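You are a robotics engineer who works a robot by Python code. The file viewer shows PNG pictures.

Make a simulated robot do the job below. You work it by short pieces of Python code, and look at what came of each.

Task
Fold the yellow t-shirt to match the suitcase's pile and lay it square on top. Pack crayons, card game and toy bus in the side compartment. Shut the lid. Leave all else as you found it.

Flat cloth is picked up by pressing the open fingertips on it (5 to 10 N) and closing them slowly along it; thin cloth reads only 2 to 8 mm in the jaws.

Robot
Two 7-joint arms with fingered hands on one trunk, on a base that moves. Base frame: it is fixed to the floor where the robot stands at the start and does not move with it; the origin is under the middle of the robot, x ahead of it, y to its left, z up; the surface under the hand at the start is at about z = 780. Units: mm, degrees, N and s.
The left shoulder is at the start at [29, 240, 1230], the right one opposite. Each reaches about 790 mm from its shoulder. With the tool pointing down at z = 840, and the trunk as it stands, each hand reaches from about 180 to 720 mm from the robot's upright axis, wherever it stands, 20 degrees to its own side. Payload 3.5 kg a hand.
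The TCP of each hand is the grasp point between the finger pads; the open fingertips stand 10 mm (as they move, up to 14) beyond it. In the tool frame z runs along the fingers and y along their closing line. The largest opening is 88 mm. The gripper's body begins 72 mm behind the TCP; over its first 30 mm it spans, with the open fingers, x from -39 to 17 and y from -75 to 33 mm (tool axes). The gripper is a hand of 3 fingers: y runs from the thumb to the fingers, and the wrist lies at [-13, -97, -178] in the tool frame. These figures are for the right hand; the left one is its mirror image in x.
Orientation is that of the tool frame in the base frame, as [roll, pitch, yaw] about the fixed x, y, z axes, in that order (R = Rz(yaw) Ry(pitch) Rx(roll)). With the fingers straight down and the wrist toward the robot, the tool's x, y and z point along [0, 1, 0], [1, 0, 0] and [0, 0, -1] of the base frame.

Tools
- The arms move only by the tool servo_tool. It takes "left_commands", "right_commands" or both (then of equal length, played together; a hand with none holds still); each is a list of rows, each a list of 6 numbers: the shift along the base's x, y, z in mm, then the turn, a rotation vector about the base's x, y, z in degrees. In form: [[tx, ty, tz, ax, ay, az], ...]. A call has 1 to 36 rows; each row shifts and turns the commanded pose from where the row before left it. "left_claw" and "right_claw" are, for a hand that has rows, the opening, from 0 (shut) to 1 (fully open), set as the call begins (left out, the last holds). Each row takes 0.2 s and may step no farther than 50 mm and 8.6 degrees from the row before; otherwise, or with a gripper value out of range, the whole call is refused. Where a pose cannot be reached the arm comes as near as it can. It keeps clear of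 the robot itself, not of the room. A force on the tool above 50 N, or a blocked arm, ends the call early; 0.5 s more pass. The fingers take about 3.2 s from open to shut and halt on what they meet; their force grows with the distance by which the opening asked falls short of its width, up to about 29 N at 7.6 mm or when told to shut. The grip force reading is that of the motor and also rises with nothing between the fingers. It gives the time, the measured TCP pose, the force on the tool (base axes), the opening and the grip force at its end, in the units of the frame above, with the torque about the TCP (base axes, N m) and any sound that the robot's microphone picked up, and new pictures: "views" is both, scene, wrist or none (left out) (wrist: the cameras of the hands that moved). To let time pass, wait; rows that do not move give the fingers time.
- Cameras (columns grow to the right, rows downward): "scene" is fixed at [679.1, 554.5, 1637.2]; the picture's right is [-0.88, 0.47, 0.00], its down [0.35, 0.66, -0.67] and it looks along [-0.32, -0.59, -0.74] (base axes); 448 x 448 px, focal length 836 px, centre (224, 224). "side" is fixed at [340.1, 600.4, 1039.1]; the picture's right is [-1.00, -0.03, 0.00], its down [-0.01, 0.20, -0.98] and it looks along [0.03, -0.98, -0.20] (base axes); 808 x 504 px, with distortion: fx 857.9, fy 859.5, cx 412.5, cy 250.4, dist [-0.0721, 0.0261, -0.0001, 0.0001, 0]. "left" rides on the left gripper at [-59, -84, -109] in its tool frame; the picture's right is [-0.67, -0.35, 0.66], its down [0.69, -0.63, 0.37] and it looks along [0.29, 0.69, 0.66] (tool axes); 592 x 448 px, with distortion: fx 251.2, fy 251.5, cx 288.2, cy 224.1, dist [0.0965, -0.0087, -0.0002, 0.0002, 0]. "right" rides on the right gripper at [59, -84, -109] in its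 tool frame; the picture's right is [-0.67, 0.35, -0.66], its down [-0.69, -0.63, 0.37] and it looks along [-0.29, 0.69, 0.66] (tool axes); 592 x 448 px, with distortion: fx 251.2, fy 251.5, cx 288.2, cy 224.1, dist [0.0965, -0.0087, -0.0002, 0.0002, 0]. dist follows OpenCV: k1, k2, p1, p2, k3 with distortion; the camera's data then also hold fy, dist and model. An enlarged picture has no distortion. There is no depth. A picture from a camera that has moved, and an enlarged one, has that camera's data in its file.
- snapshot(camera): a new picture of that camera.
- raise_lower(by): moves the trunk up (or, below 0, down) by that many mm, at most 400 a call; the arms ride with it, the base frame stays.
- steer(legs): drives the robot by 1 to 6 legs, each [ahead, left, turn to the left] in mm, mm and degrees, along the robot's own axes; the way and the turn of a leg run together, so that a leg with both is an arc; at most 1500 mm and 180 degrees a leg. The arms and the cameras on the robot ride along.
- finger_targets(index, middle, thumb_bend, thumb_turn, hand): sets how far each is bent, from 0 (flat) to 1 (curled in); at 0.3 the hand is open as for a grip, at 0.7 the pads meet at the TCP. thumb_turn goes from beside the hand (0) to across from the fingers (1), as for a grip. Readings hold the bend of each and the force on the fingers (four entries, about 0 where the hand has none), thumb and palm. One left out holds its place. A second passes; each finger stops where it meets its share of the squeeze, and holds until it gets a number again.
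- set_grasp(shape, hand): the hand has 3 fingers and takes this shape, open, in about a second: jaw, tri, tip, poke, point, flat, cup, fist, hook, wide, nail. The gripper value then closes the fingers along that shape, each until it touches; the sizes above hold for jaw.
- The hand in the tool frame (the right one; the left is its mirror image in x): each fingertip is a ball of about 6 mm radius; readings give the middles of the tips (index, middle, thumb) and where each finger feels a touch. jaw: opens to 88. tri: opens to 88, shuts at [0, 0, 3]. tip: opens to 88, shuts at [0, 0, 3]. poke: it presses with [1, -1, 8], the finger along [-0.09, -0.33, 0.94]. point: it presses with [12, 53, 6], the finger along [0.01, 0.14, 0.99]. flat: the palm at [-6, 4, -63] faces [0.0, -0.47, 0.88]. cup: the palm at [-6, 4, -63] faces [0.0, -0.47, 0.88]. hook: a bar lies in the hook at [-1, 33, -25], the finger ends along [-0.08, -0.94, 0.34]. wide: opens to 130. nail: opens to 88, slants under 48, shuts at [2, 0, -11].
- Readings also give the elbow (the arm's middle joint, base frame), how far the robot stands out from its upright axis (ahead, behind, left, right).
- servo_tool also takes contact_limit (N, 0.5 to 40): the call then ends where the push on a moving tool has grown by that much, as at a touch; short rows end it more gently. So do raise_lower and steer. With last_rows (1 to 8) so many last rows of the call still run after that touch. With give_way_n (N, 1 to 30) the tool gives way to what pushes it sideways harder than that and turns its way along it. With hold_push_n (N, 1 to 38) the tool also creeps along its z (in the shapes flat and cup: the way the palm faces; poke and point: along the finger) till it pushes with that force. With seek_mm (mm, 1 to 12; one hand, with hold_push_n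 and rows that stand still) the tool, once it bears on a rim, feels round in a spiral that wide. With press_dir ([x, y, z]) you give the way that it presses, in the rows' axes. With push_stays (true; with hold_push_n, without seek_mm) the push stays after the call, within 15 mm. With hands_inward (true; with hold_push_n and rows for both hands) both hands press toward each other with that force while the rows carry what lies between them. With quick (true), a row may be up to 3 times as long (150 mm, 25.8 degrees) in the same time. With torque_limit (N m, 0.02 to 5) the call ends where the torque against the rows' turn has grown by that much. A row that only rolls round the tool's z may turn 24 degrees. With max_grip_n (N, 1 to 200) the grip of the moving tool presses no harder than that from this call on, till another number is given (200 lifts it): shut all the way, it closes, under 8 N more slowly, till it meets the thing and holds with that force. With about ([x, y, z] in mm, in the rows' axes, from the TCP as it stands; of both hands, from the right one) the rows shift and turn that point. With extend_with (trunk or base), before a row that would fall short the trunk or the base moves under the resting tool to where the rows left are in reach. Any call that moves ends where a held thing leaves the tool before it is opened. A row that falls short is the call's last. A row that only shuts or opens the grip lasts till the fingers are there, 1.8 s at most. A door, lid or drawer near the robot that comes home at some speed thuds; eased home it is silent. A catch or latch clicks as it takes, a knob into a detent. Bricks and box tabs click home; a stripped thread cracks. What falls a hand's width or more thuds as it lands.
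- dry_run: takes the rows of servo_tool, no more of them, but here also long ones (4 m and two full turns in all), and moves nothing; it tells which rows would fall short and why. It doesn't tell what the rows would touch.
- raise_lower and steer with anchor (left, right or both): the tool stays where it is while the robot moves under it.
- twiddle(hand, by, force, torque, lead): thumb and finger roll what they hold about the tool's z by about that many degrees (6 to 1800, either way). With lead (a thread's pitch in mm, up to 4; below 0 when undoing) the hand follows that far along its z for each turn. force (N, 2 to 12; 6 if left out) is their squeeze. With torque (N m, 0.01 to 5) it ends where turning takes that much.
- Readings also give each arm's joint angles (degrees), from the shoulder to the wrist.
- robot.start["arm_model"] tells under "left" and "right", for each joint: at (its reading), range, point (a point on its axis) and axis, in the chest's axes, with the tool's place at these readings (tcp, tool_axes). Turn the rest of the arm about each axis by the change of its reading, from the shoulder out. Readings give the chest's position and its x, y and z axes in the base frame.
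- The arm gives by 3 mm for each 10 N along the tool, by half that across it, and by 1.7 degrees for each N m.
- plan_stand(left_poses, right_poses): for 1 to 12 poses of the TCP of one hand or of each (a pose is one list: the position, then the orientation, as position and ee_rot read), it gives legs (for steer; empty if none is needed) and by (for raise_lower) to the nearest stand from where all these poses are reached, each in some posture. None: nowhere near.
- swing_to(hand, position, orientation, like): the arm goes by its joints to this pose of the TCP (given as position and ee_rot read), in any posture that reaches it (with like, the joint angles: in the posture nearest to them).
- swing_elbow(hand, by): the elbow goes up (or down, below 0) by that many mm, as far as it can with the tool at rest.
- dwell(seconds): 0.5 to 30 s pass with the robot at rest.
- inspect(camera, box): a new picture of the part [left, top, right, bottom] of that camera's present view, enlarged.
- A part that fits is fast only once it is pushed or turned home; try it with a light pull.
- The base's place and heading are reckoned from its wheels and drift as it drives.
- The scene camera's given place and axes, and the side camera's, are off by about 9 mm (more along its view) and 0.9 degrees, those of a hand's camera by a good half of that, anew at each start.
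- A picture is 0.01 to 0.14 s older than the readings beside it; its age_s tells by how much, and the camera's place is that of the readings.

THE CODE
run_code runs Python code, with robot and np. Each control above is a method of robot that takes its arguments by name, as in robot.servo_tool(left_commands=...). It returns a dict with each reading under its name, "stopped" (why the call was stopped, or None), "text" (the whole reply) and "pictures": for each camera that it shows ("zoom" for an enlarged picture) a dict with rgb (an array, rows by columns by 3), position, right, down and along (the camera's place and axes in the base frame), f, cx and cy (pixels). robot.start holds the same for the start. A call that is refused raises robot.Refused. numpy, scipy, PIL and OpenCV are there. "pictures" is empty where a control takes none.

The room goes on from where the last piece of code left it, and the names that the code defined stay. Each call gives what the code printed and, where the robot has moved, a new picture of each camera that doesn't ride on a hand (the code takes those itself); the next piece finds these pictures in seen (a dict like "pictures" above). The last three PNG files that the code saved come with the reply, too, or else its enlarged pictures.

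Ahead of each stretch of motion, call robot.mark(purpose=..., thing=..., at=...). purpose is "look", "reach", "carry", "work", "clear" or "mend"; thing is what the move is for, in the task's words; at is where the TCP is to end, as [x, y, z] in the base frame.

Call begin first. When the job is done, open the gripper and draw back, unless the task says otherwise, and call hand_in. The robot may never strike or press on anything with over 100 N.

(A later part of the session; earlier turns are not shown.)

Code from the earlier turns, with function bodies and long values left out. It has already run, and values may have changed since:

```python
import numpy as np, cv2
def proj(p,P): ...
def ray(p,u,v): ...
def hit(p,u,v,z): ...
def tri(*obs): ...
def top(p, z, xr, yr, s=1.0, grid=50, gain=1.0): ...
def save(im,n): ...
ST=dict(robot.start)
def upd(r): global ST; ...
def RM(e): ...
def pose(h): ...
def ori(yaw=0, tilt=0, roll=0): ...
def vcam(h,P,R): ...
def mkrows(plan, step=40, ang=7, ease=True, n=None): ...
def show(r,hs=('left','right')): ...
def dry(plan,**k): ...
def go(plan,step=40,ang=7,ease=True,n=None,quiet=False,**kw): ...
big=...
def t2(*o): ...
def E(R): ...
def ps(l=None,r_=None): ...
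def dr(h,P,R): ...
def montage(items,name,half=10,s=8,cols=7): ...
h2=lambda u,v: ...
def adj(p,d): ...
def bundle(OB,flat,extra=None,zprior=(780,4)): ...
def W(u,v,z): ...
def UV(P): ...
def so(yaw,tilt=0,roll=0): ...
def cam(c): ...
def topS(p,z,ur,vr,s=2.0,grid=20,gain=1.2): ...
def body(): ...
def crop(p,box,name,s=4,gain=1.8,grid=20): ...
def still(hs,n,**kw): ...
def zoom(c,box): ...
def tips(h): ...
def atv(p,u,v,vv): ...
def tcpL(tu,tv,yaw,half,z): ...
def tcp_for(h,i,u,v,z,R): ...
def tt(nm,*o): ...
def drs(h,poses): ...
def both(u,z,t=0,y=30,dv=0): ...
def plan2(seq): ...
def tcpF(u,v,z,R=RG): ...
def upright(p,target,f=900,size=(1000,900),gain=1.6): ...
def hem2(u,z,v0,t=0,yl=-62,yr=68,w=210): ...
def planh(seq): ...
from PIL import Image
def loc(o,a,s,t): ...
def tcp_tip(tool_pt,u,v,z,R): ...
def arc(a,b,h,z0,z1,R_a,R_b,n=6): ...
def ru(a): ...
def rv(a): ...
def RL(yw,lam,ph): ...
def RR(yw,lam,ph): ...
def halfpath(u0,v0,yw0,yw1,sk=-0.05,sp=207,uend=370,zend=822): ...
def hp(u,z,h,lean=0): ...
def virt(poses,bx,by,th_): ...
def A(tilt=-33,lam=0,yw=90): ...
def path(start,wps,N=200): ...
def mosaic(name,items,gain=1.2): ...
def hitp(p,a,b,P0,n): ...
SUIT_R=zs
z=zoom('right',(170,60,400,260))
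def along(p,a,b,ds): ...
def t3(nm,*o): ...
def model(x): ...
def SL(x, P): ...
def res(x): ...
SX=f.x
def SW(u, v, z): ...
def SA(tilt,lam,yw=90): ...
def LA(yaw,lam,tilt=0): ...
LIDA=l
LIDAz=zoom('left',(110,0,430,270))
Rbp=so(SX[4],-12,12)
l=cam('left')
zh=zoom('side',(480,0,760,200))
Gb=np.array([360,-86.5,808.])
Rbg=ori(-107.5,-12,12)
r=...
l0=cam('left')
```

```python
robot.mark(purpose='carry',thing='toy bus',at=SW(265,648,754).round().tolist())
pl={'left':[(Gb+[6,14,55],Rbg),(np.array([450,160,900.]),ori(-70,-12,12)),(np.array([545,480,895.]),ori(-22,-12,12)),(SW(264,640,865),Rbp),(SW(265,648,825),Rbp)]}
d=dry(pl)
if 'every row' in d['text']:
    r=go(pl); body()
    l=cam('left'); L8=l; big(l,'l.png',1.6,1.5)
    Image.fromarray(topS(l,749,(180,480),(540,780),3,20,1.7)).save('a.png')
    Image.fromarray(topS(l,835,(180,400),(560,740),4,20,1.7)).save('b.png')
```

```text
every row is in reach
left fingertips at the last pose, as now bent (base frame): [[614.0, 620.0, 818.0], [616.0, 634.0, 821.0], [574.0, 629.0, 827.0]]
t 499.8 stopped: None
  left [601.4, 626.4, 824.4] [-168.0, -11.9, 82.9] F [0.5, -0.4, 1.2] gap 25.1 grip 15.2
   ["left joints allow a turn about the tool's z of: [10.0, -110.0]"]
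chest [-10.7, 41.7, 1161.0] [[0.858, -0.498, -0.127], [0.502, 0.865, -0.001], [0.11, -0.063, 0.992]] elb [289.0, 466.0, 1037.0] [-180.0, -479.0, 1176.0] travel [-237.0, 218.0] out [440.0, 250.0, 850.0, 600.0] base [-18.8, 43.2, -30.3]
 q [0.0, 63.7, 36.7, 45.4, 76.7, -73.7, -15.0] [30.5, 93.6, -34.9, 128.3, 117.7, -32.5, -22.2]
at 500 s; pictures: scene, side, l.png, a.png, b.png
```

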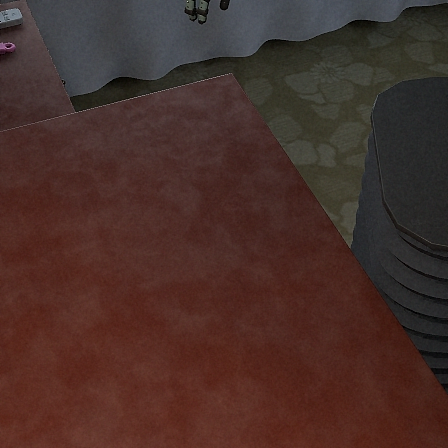

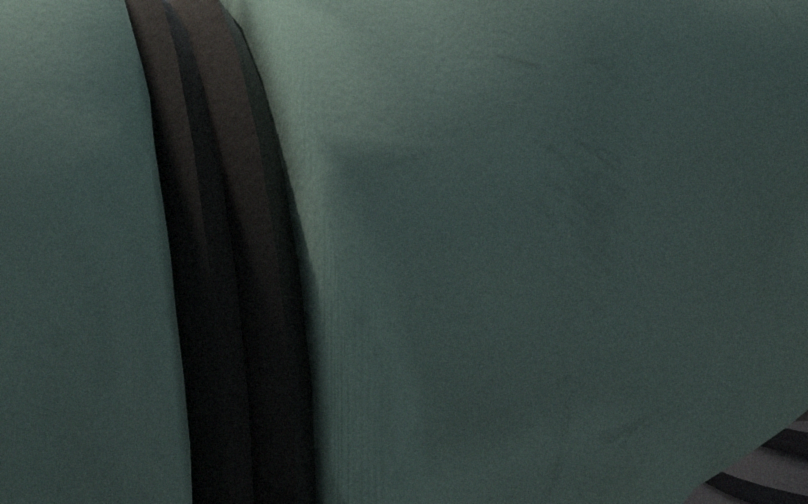

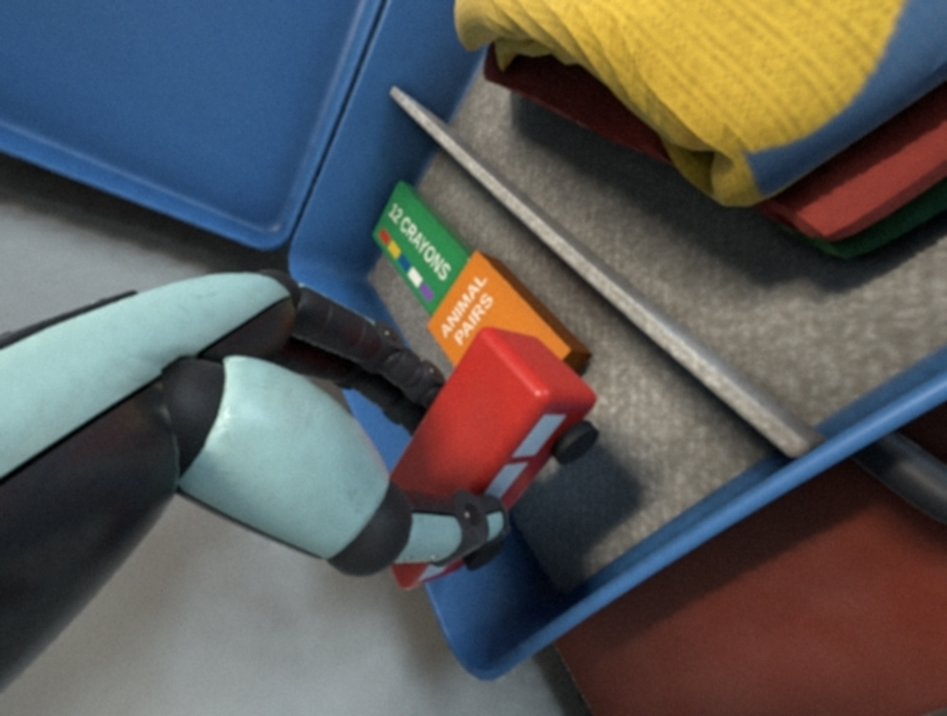

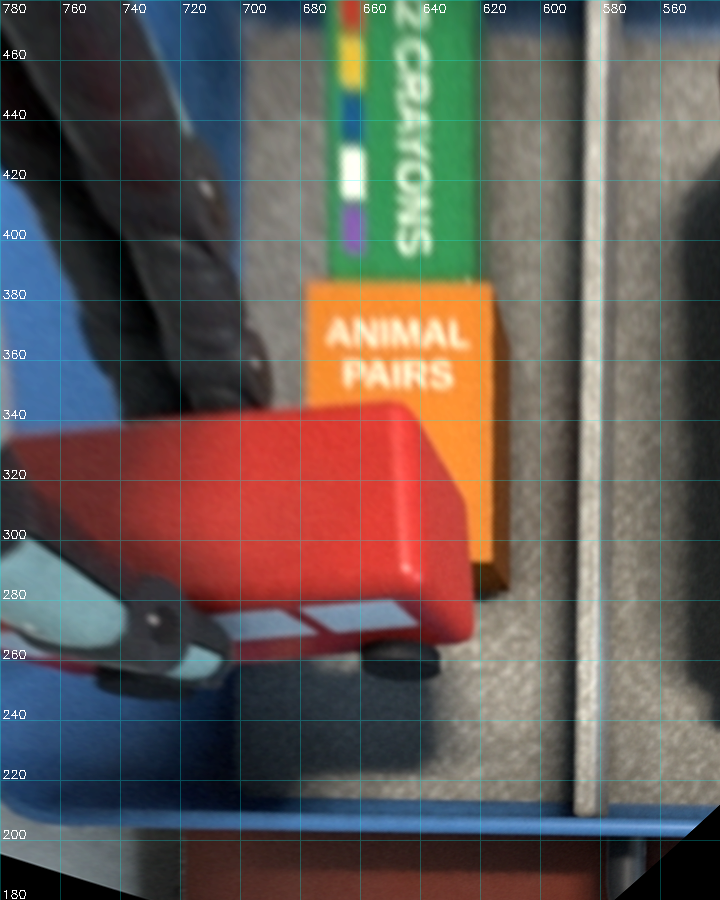

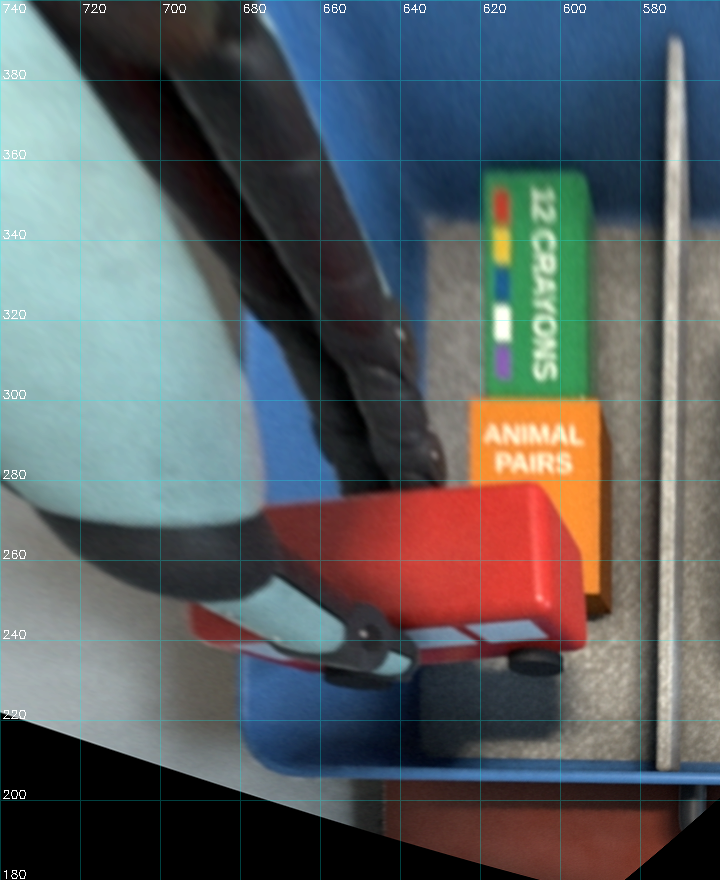

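```python
Rbp2=so(SX[4]-3,-11,12)
print(drs('left',[(SW(264,650,765),Rbp2),(SW(264,650,750),Rbp2)]))
r=go({'left':[(SW(264,650,764),Rbp2)]},step=16)
if not r['stopped']:
    r=upd(robot.servo_tool(left_commands=[[0,0,-3,0,0,0]]*4,contact_limit=5)); show(r,['left']); body()
l=cam('left'); big(l,'l.png',1.6,1.7)
```

```text
every row is in reach
t 501.4 stopped: None
  left [600.4, 626.9, 763.7] [-169.2, -12.1, 79.6] F [0.4, 0.2, 0.9] gap 25.1 grip 15.1
   ["left joints allow a turn about the tool's z of: [0.0, -100.0]"]
t 503.0 stopped: stopped in row 4 (left hand): the force on the tool changed by as much as was asked; the commanded pose now lies on the row's line, as far along as the tool got
  left [601.2, 627.6, 755.1] [-169.3, -12.2, 79.6] F [-0.1, 0.0, 3.6] gap 24.8 grip 15.2
   ["left joints allow a turn about the tool's z of: [0.0, -90.0]", "stopped in row 4 (left hand): the force on the tool changed by as much as was asked; the commanded pose now lies on the row's line, as far along as the tool got"]
chest [-11.2, 41.3, 1161.0] [[0.858, -0.498, -0.127], [0.502, 0.865, -0.0], [0.11, -0.063, 0.992]] elb [318.0, 439.0, 1026.0] [-180.0, -479.0, 1176.0] travel [-238.0, 217.0] out [440.0, 250.0, 850.0, 600.0] base [-18.8, 43.2, -30.3]
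 q [10.1, 61.0, 34.3, 26.4, 74.7, -60.8, -36.8] [30.5, 93.6, -34.9, 128.2, 117.7, -32.5, -22.2]
at 503 s; pictures: scene, side, l.png
```

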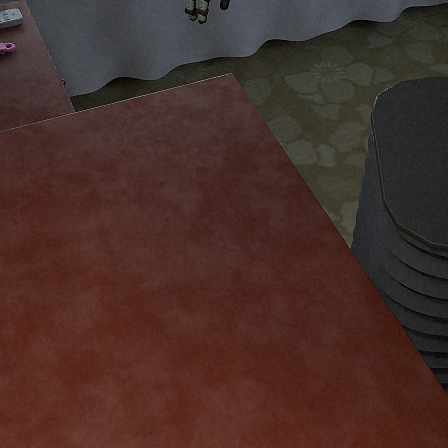

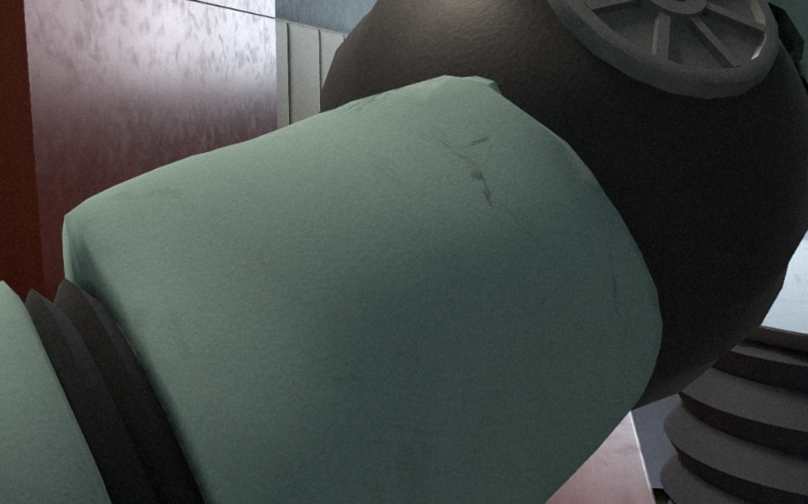

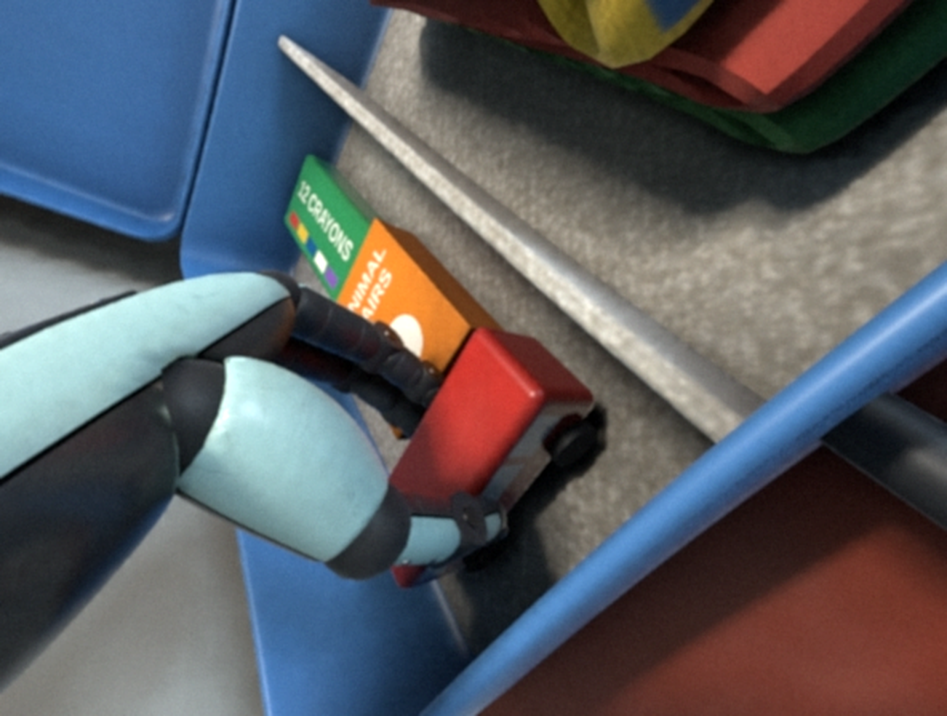

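```python
robot.mark(purpose='clear',thing='toy bus',at=SW(262,600,900).round().tolist())
r=go({'left':[(SW(259,650,756),Rbp2)]},n=3,ease=False,left_claw=0.45,max_grip_n=200); print(ST['left_fingertips'])
l=cam('left'); big(l,'l0.png',1.6,1.7)
r=go({'left':[(SW(260,648,795),Rbp2),(SW(262,625,865),so(0,-8,12))]},step=25)
l=cam('left'); L9=l; big(l,'l.png',1.6,1.5)
Image.fromarray(topS(l,760,(180,540),(400,780),2.4,20,1.6)).save('a.png')
```

```text
t 504.1 stopped: None
  left [595.5, 627.2, 755.7] [-168.8, -12.0, 79.5] F [0.3, 0.2, 1.1] gap 42.4 grip 0.0
   ["left joints allow a turn about the tool's z of: [0.0, -100.0]"]
[[-4.6, 24.7, 3.8], [9.2, 26.7, 3.3], [-0.1, -32.0, 2.6]]
t 505.8 stopped: None
  left [595.6, 603.0, 864.8] [-172.0, -12.3, 83.6] F [1.1, 0.0, 1.5] gap 40.2 grip 0.1
   ["left joints allow a turn about the tool's z of: [40.0, -130.0]"]
at 506 s; pictures: scene, side, l0.png, l.png, a.png
```

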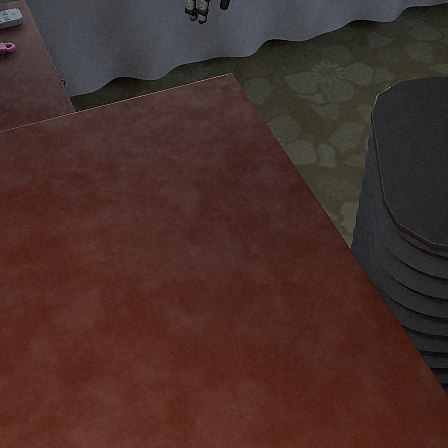

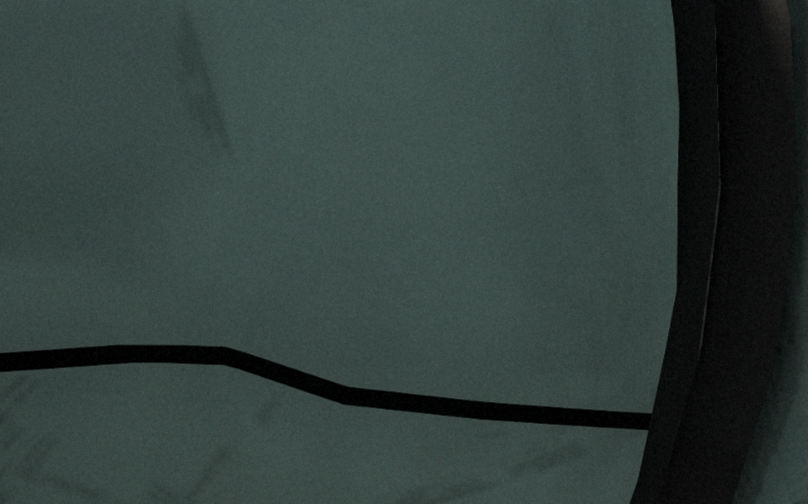

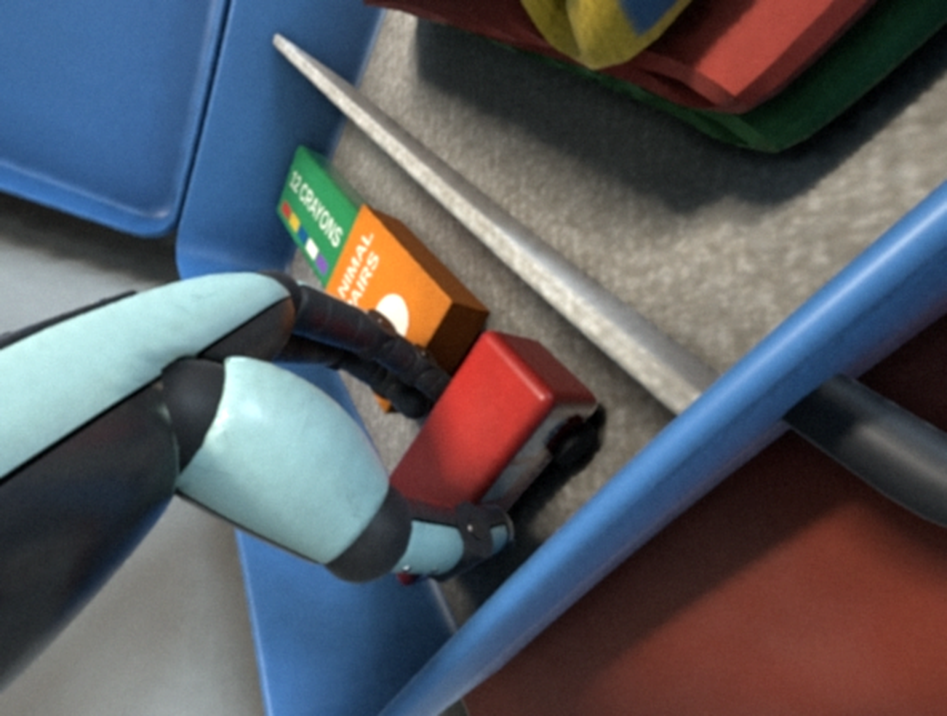

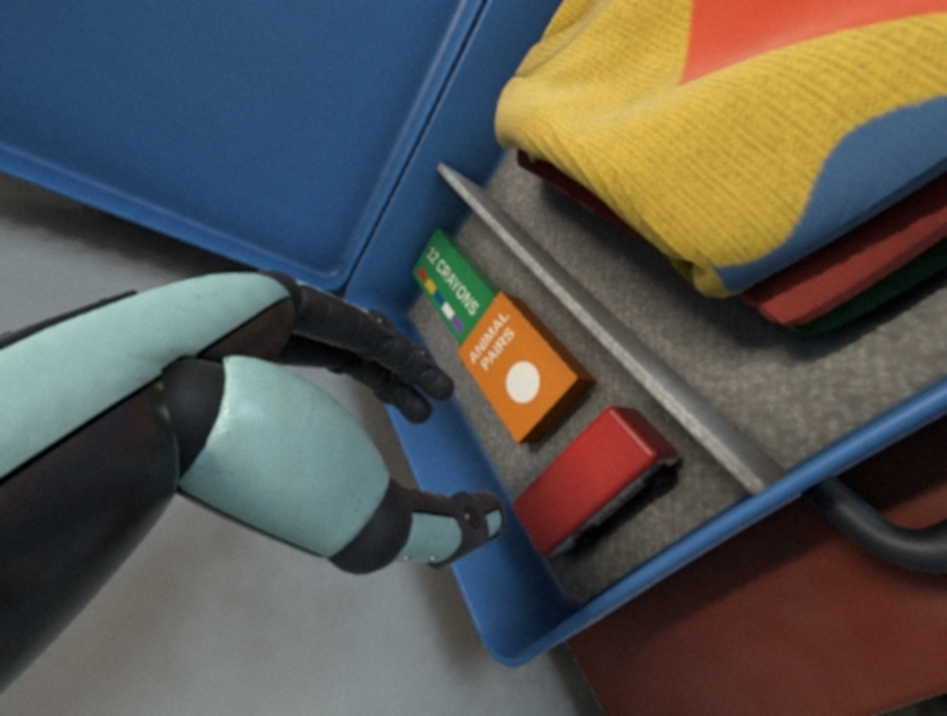

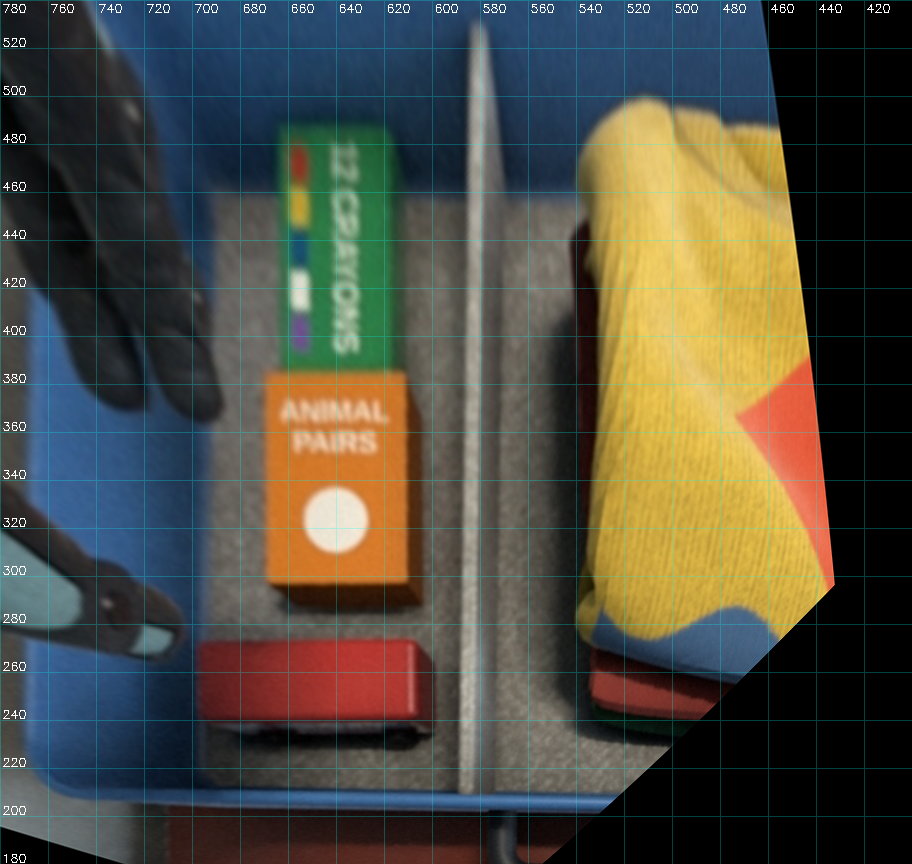

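```python
def toolview(p,Rh,Ph,x0,yr=(-90,90),zr=(-110,30),s=5):
    ys=np.arange(yr[0],yr[1],1/s); zs=np.arange(zr[0],zr[1],1/s)
    Z,Y=np.meshgrid(zs,ys,indexing='ij')
    Pw=Ph+Rh.apply(np.stack([np.full_like(Y,x0),Y,Z],-1).reshape(-1,3)).reshape(Y.shape+(3,))
    uv=np.nan_to_num(proj(p,Pw),nan=-10).astype(np.float32)
    im=np.clip(cv2.remap(p['rgb'],uv[...,0],uv[...,1],cv2.INTER_CUBIC)*1.6,0,255).astype(np.uint8)
    for y in range(yr[0],yr[1],10): 
        cv2.line(im,(int((y-yr[0])*s),0),(int((y-yr[0])*s),im.shape[0]),(0,160,160),1); cv2.putText(im,str(y),(int((y-yr[0])*s)+2,12),0,0.4,(255,255,255),1)
    for z_ in range(zr[0],zr[1],10): 
        cv2.line(im,(0,int((z_-zr[0])*s)),(im.shape[1],int((z_-zr[0])*s)),(0,160,160),1); cv2.putText(im,str(z_),(2,int((z_-zr[0])*s)+12),0,0.4,(255,255,255),1)
    return im
Image.fromarray(toolview(LIDA,RM([-178.8,21.7,176.7]),np.array([722.6,155.5,854.9]),-5)).save('a.png')
big(z,'z.png',2,1.4); print(z['position'],SUIT_R['position'],LIDAz['position'])
big(LIDA,'l.png',2,1.5)
```

```text
[ 299.63942224 -289.18267184 1041.4960688 ] [ 286.22102838 -157.41597445  899.16887906] [740.81003816  73.96183356 979.25910922]
at 506 s; pictures: a.png, z.png, l.png
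```

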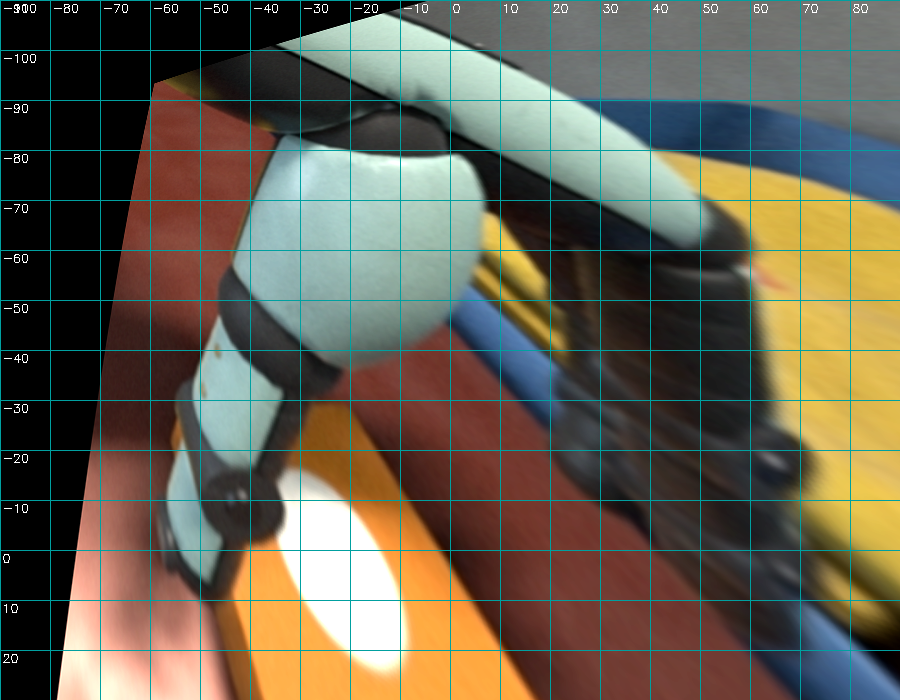

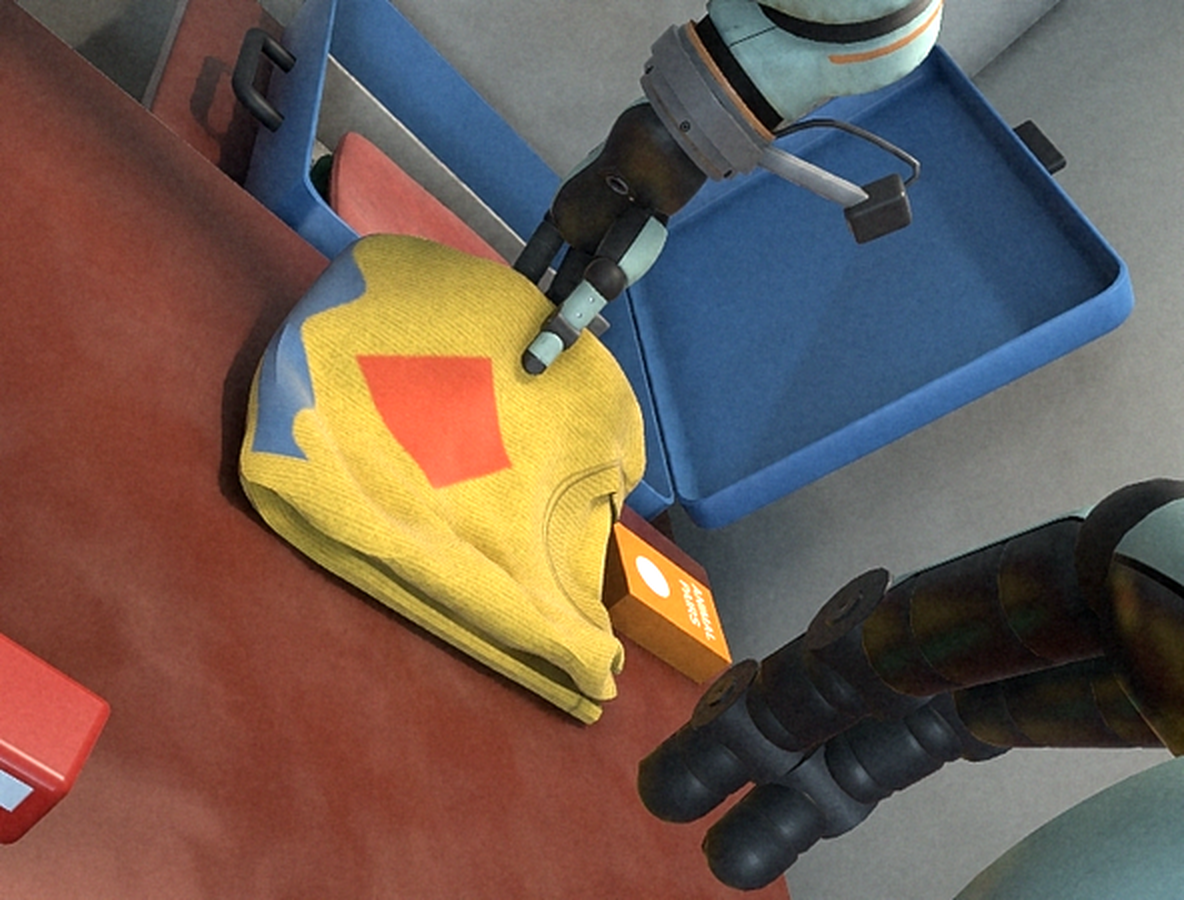

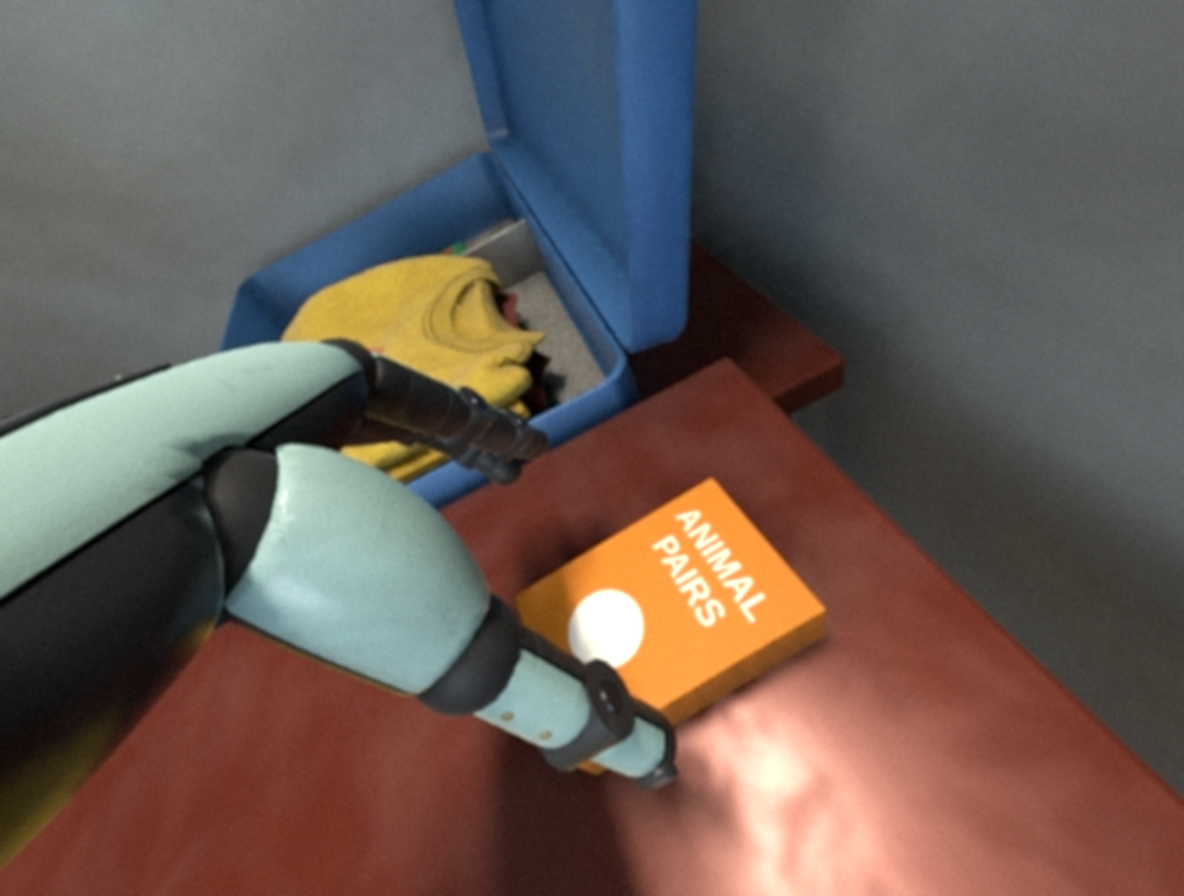

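```python
def sideview(p,v0,ur=(150,680),zr=(700,1160),s=2,gain=1.5,grid=20):
    us=np.arange(ur[0],ur[1],1/s); zs=np.arange(zr[1],zr[0],-1/s)
    Z,U=np.meshgrid(zs,us,indexing='ij')
    o=SW(0,v0,0); du=SW(1,v0,0)-o
    Pw=o+U[...,None]*du+Z[...,None]*np.array([0,0,1.])
    uv=np.nan_to_num(proj(p,Pw),nan=-10).astype(np.float32)
    im=np.clip(cv2.remap(p['rgb'],uv[...,0],uv[...,1],cv2.INTER_CUBIC)*float(gain),0,255).astype(np.uint8); ov=im.copy()
    for u_ in range(int(np.ceil(ur[0]/grid))*grid,ur[1],grid): cv2.line(ov,(int((u_-ur[0])*s),0),(int((u_-ur[0])*s),im.shape[0]),(0,255,255),1)
    for z_ in range(int(np.ceil(zr[0]/grid))*grid,zr[1],grid): cv2.line(ov,(0,int((zr[1]-z_)*s)),(im.shape[1],int((zr[1]-z_)*s)),(0,255,255),1)
    im=cv2.addWeighted(im,.75,ov,.25,0)
    for u_ in range(int(np.ceil(ur[0]/grid))*grid,ur[1],grid): cv2.putText(im,str(u_),(int((u_-ur[0])*s)+2,12),0,0.4,(255,255,255),1)
    for z_ in range(int(np.ceil(zr[0]/grid))*grid,zr[1],grid): cv2.putText(im,str(z_),(2,int((zr[1]-z_)*s)-2),0,0.4,(255,255,255),1)
    return im
a=sideview(z,321,(440,660),(760,1140),2.4); b=sideview(LIDA,321,(440,660),(760,1140),2.4); c=sideview(z,497,(500,660),(760,1140),2.4)
Image.fromarray(np.hstack([a,b,c])).save('a.png')
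for nm,o in [('tab a',[(z,1013/2,130/2),(SUIT_R,1033/2,343/2)]),('tab b',[(z,1030/2,121/2),(SUIT_R,1053/2,337/2)]),('tab c',[(z,1068/2,162/2),(SUIT_R,1122/2,388/2)])]:
    X,res_=tri(*o); print(nm,SL(SX,X).round(1),X[2],res_)
```

```text
tab a [584.7 541.3] 1091.5 [1.1, 1.1]
tab b [595.4 552.1] 1103.7 [0.3, 0.3]
tab c [602.9 490.2] 1105.0 [0.4, 0.4]
at 506 s; pictures: a.png
```

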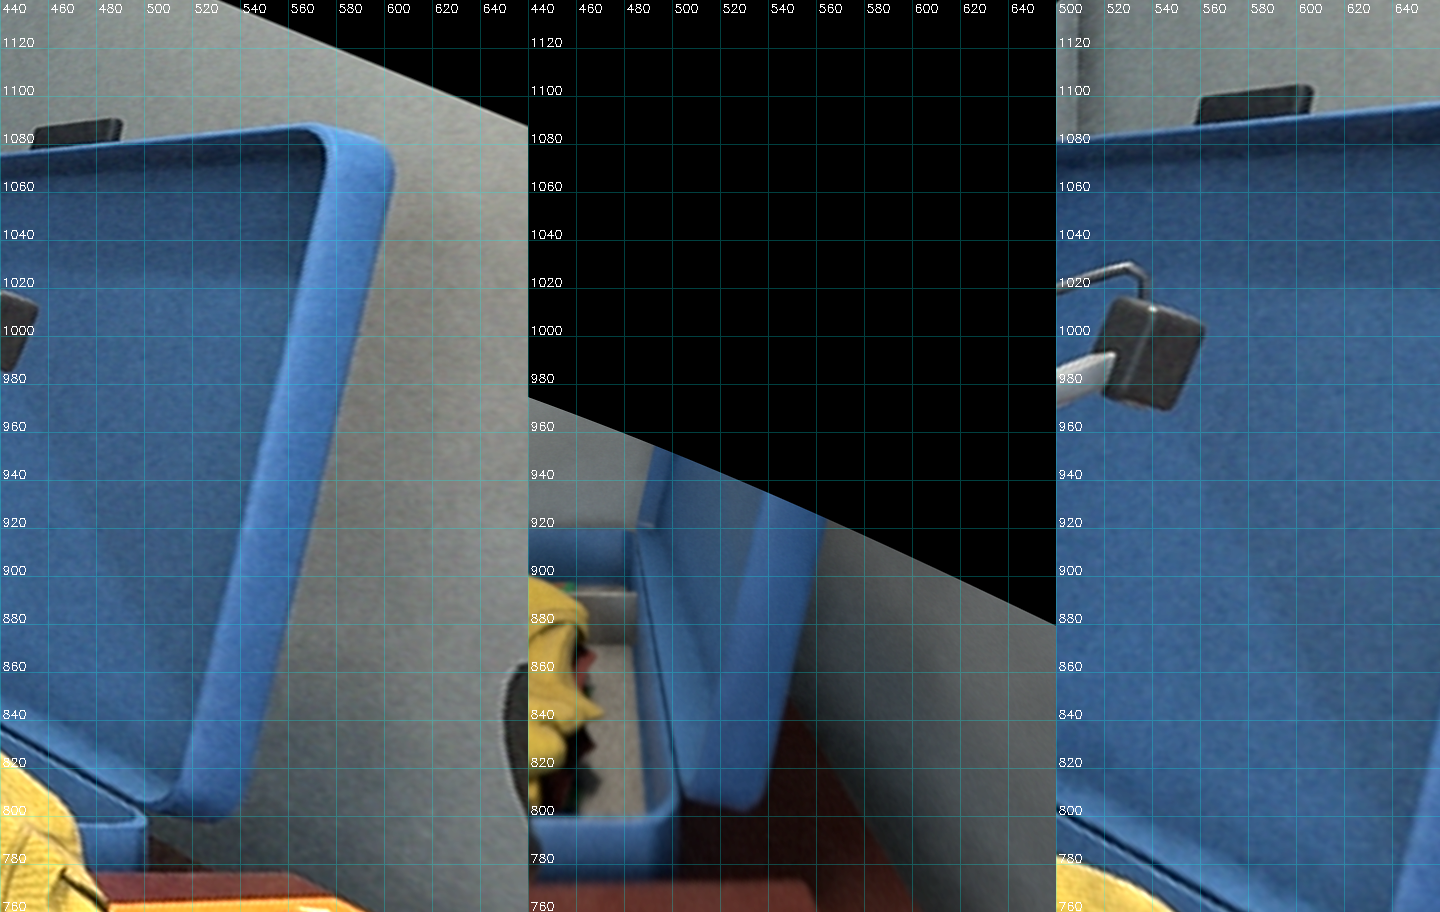

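```python
HU,HZ,LD,LL=503.,803.,28.,292.
def lid2(th,rho,n):
    t=np.radians(th); return np.array([HU-rho*np.cos(t)+n*np.sin(t),HZ+rho*np.sin(t)+n*np.cos(t)])
VL=372.
def lidpose(th,tau,rf,nf,half=30.):
    f=lid2(th,rf,nf); t=np.radians(tau); y=np.array([np.cos(t),np.sin(t)]); zt=np.array([np.sin(t),-np.cos(t)])
    c=f-half*y-3*zt
    return SW(c[0],VL,c[1]),so(SX[4],tau,0)
KEY=[(103.6,38,280,39),(92,39,277,36),(78,41,274,34),(62,44,272,34),(46,47,268,34),(30,50,258,34),(18,52,250,34),(9,54,246,34)]
PS=[lidpose(*k) for k in KEY]
pre=(PS[0][0]-45*PS[0][1].apply([0,0,1]),PS[0][1])
app=[(SW(300,500,960),so(0,10,5)),(SW(440,400,1075),so(0,32,0)),pre]
print(drs('left',app+PS))
for k,(P_,R_) in zip(KEY,PS): print(k,SL(SX,P_).round(),P_[2].round())
import matplotlib
```

```text
every row is in reach
(103.6, 38, 280, 39) [581. 372.] 1050.0
(92, 39, 277, 36) [523. 372.] 1062.0
(78, 41, 274, 34) [455. 372.] 1061.0
(62, 44, 272, 34) [382. 372.] 1040.0
(46, 47, 268, 34) [319. 372.] 1000.0
(30, 50, 258, 34) [275. 372.] 940.0
(18, 52, 250, 34) [255. 372.] 891.0
(9, 54, 246, 34) [245. 372.] 853.0
Traceback (most recent call last):
  File "code208", line 15, in <module>
    import matplotlib
ModuleNotFoundError: No module named 'matplotlib'
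at 506 s; pictures: scene, side
```

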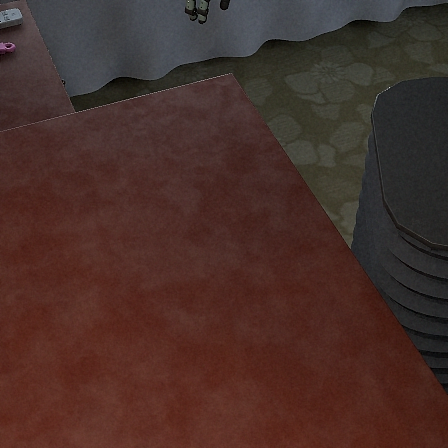

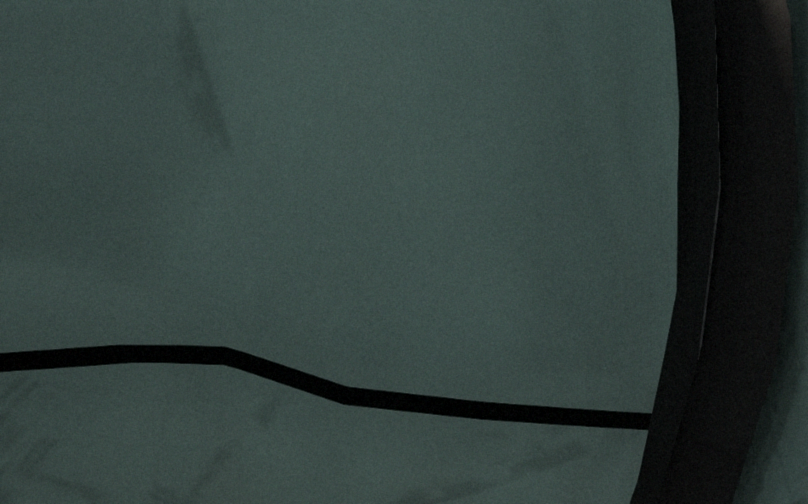

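```python
def sketch(name,items,half=30.,s=2.6):
    im=np.full((int(440*s),int(520*s),3),255,np.uint8); px=lambda q:(int((q[0]-120)*s),int((1170-q[1])*s))
    cv2.polylines(im,[np.array([px(q) for q in [(210,803),(210,730),(503,730),(503,803)]])],False,(0,0,200),int(3*s))
    fin=[(25,-68),(half+5,-32),(half+4,-12),(half,3)]; thb=[(-25,-85),(-31,-44),(-half-4,-17),(-half,3)]
    for th,(P_,R_) in items:
        q=SL(SX,P_); c=np.array([q[0],P_[2]]); yv=R_.apply([0,1,0]); t=np.arcsin(yv[2]); y=np.array([np.cos(t),np.sin(t)]); zt=np.array([np.sin(t),-np.cos(t)])
        for pl_,w in [(fin,13),(thb,14),([(25,-68),(-25,-85),(-60,-110)],24),(thb[:2],28)]:
            cv2.polylines(im,[np.array([px(c+a*y+b*zt) for a,b in pl_])],False,(150,200,180),int(w*s))
        cv2.polylines(im,[np.array([px(lid2(th,*q)) for q in [(1.5,0),(1.5,LD-1.5),(LL-1.5,LD-1.5),(LL-1.5,0)]])],False,(0,0,200),int(3*s))
    Image.fromarray(im).save(name)
sketch('sk.png',[(k[0],p) for k,p in list(zip(KEY,PS))[::1] if k[0] in (103.6,78,46,9)])
robot.mark(purpose='reach',thing='lid',at=PS[0][0].round().tolist())
r=go({'left':[(SW(275,570,915),so(0,-2,8)),(SW(310,490,975),so(0,8,3))]},left_claw=0.55); body()
l=cam('left'); L10=l; big(l,'l.png',1.6,1.4)
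Image.fromarray(topS(l,795,(180,540),(300,760),2.4,20,1.4)).save('a.png')
```

```text
t 507.6 stopped: None
  left [625.8, 462.9, 974.9] [172.2, -2.6, 83.5] F [-1.0, -0.7, 0.1] gap 47.0 grip 0.0
   ["left joints allow a turn about the tool's z of: [110.0, -100.0]"]
chest [-11.1, 41.4, 1161.0] [[0.858, -0.498, -0.127], [0.502, 0.865, -0.001], [0.11, -0.063, 0.992]] elb [236.0, 493.0, 1041.0] [-180.0, -479.0, 1176.0] travel [-238.0, 217.0] out [440.0, 250.0, 720.0, 600.0] base [-18.8, 43.2, -30.3]
 q [-14.6, 61.9, 47.0, 93.4, 83.9, -80.2, 23.3] [30.5, 93.6, -34.9, 128.3, 117.8, -32.5, -22.2]
at 508 s; pictures: scene, side, sk.png, l.png, a.png
```

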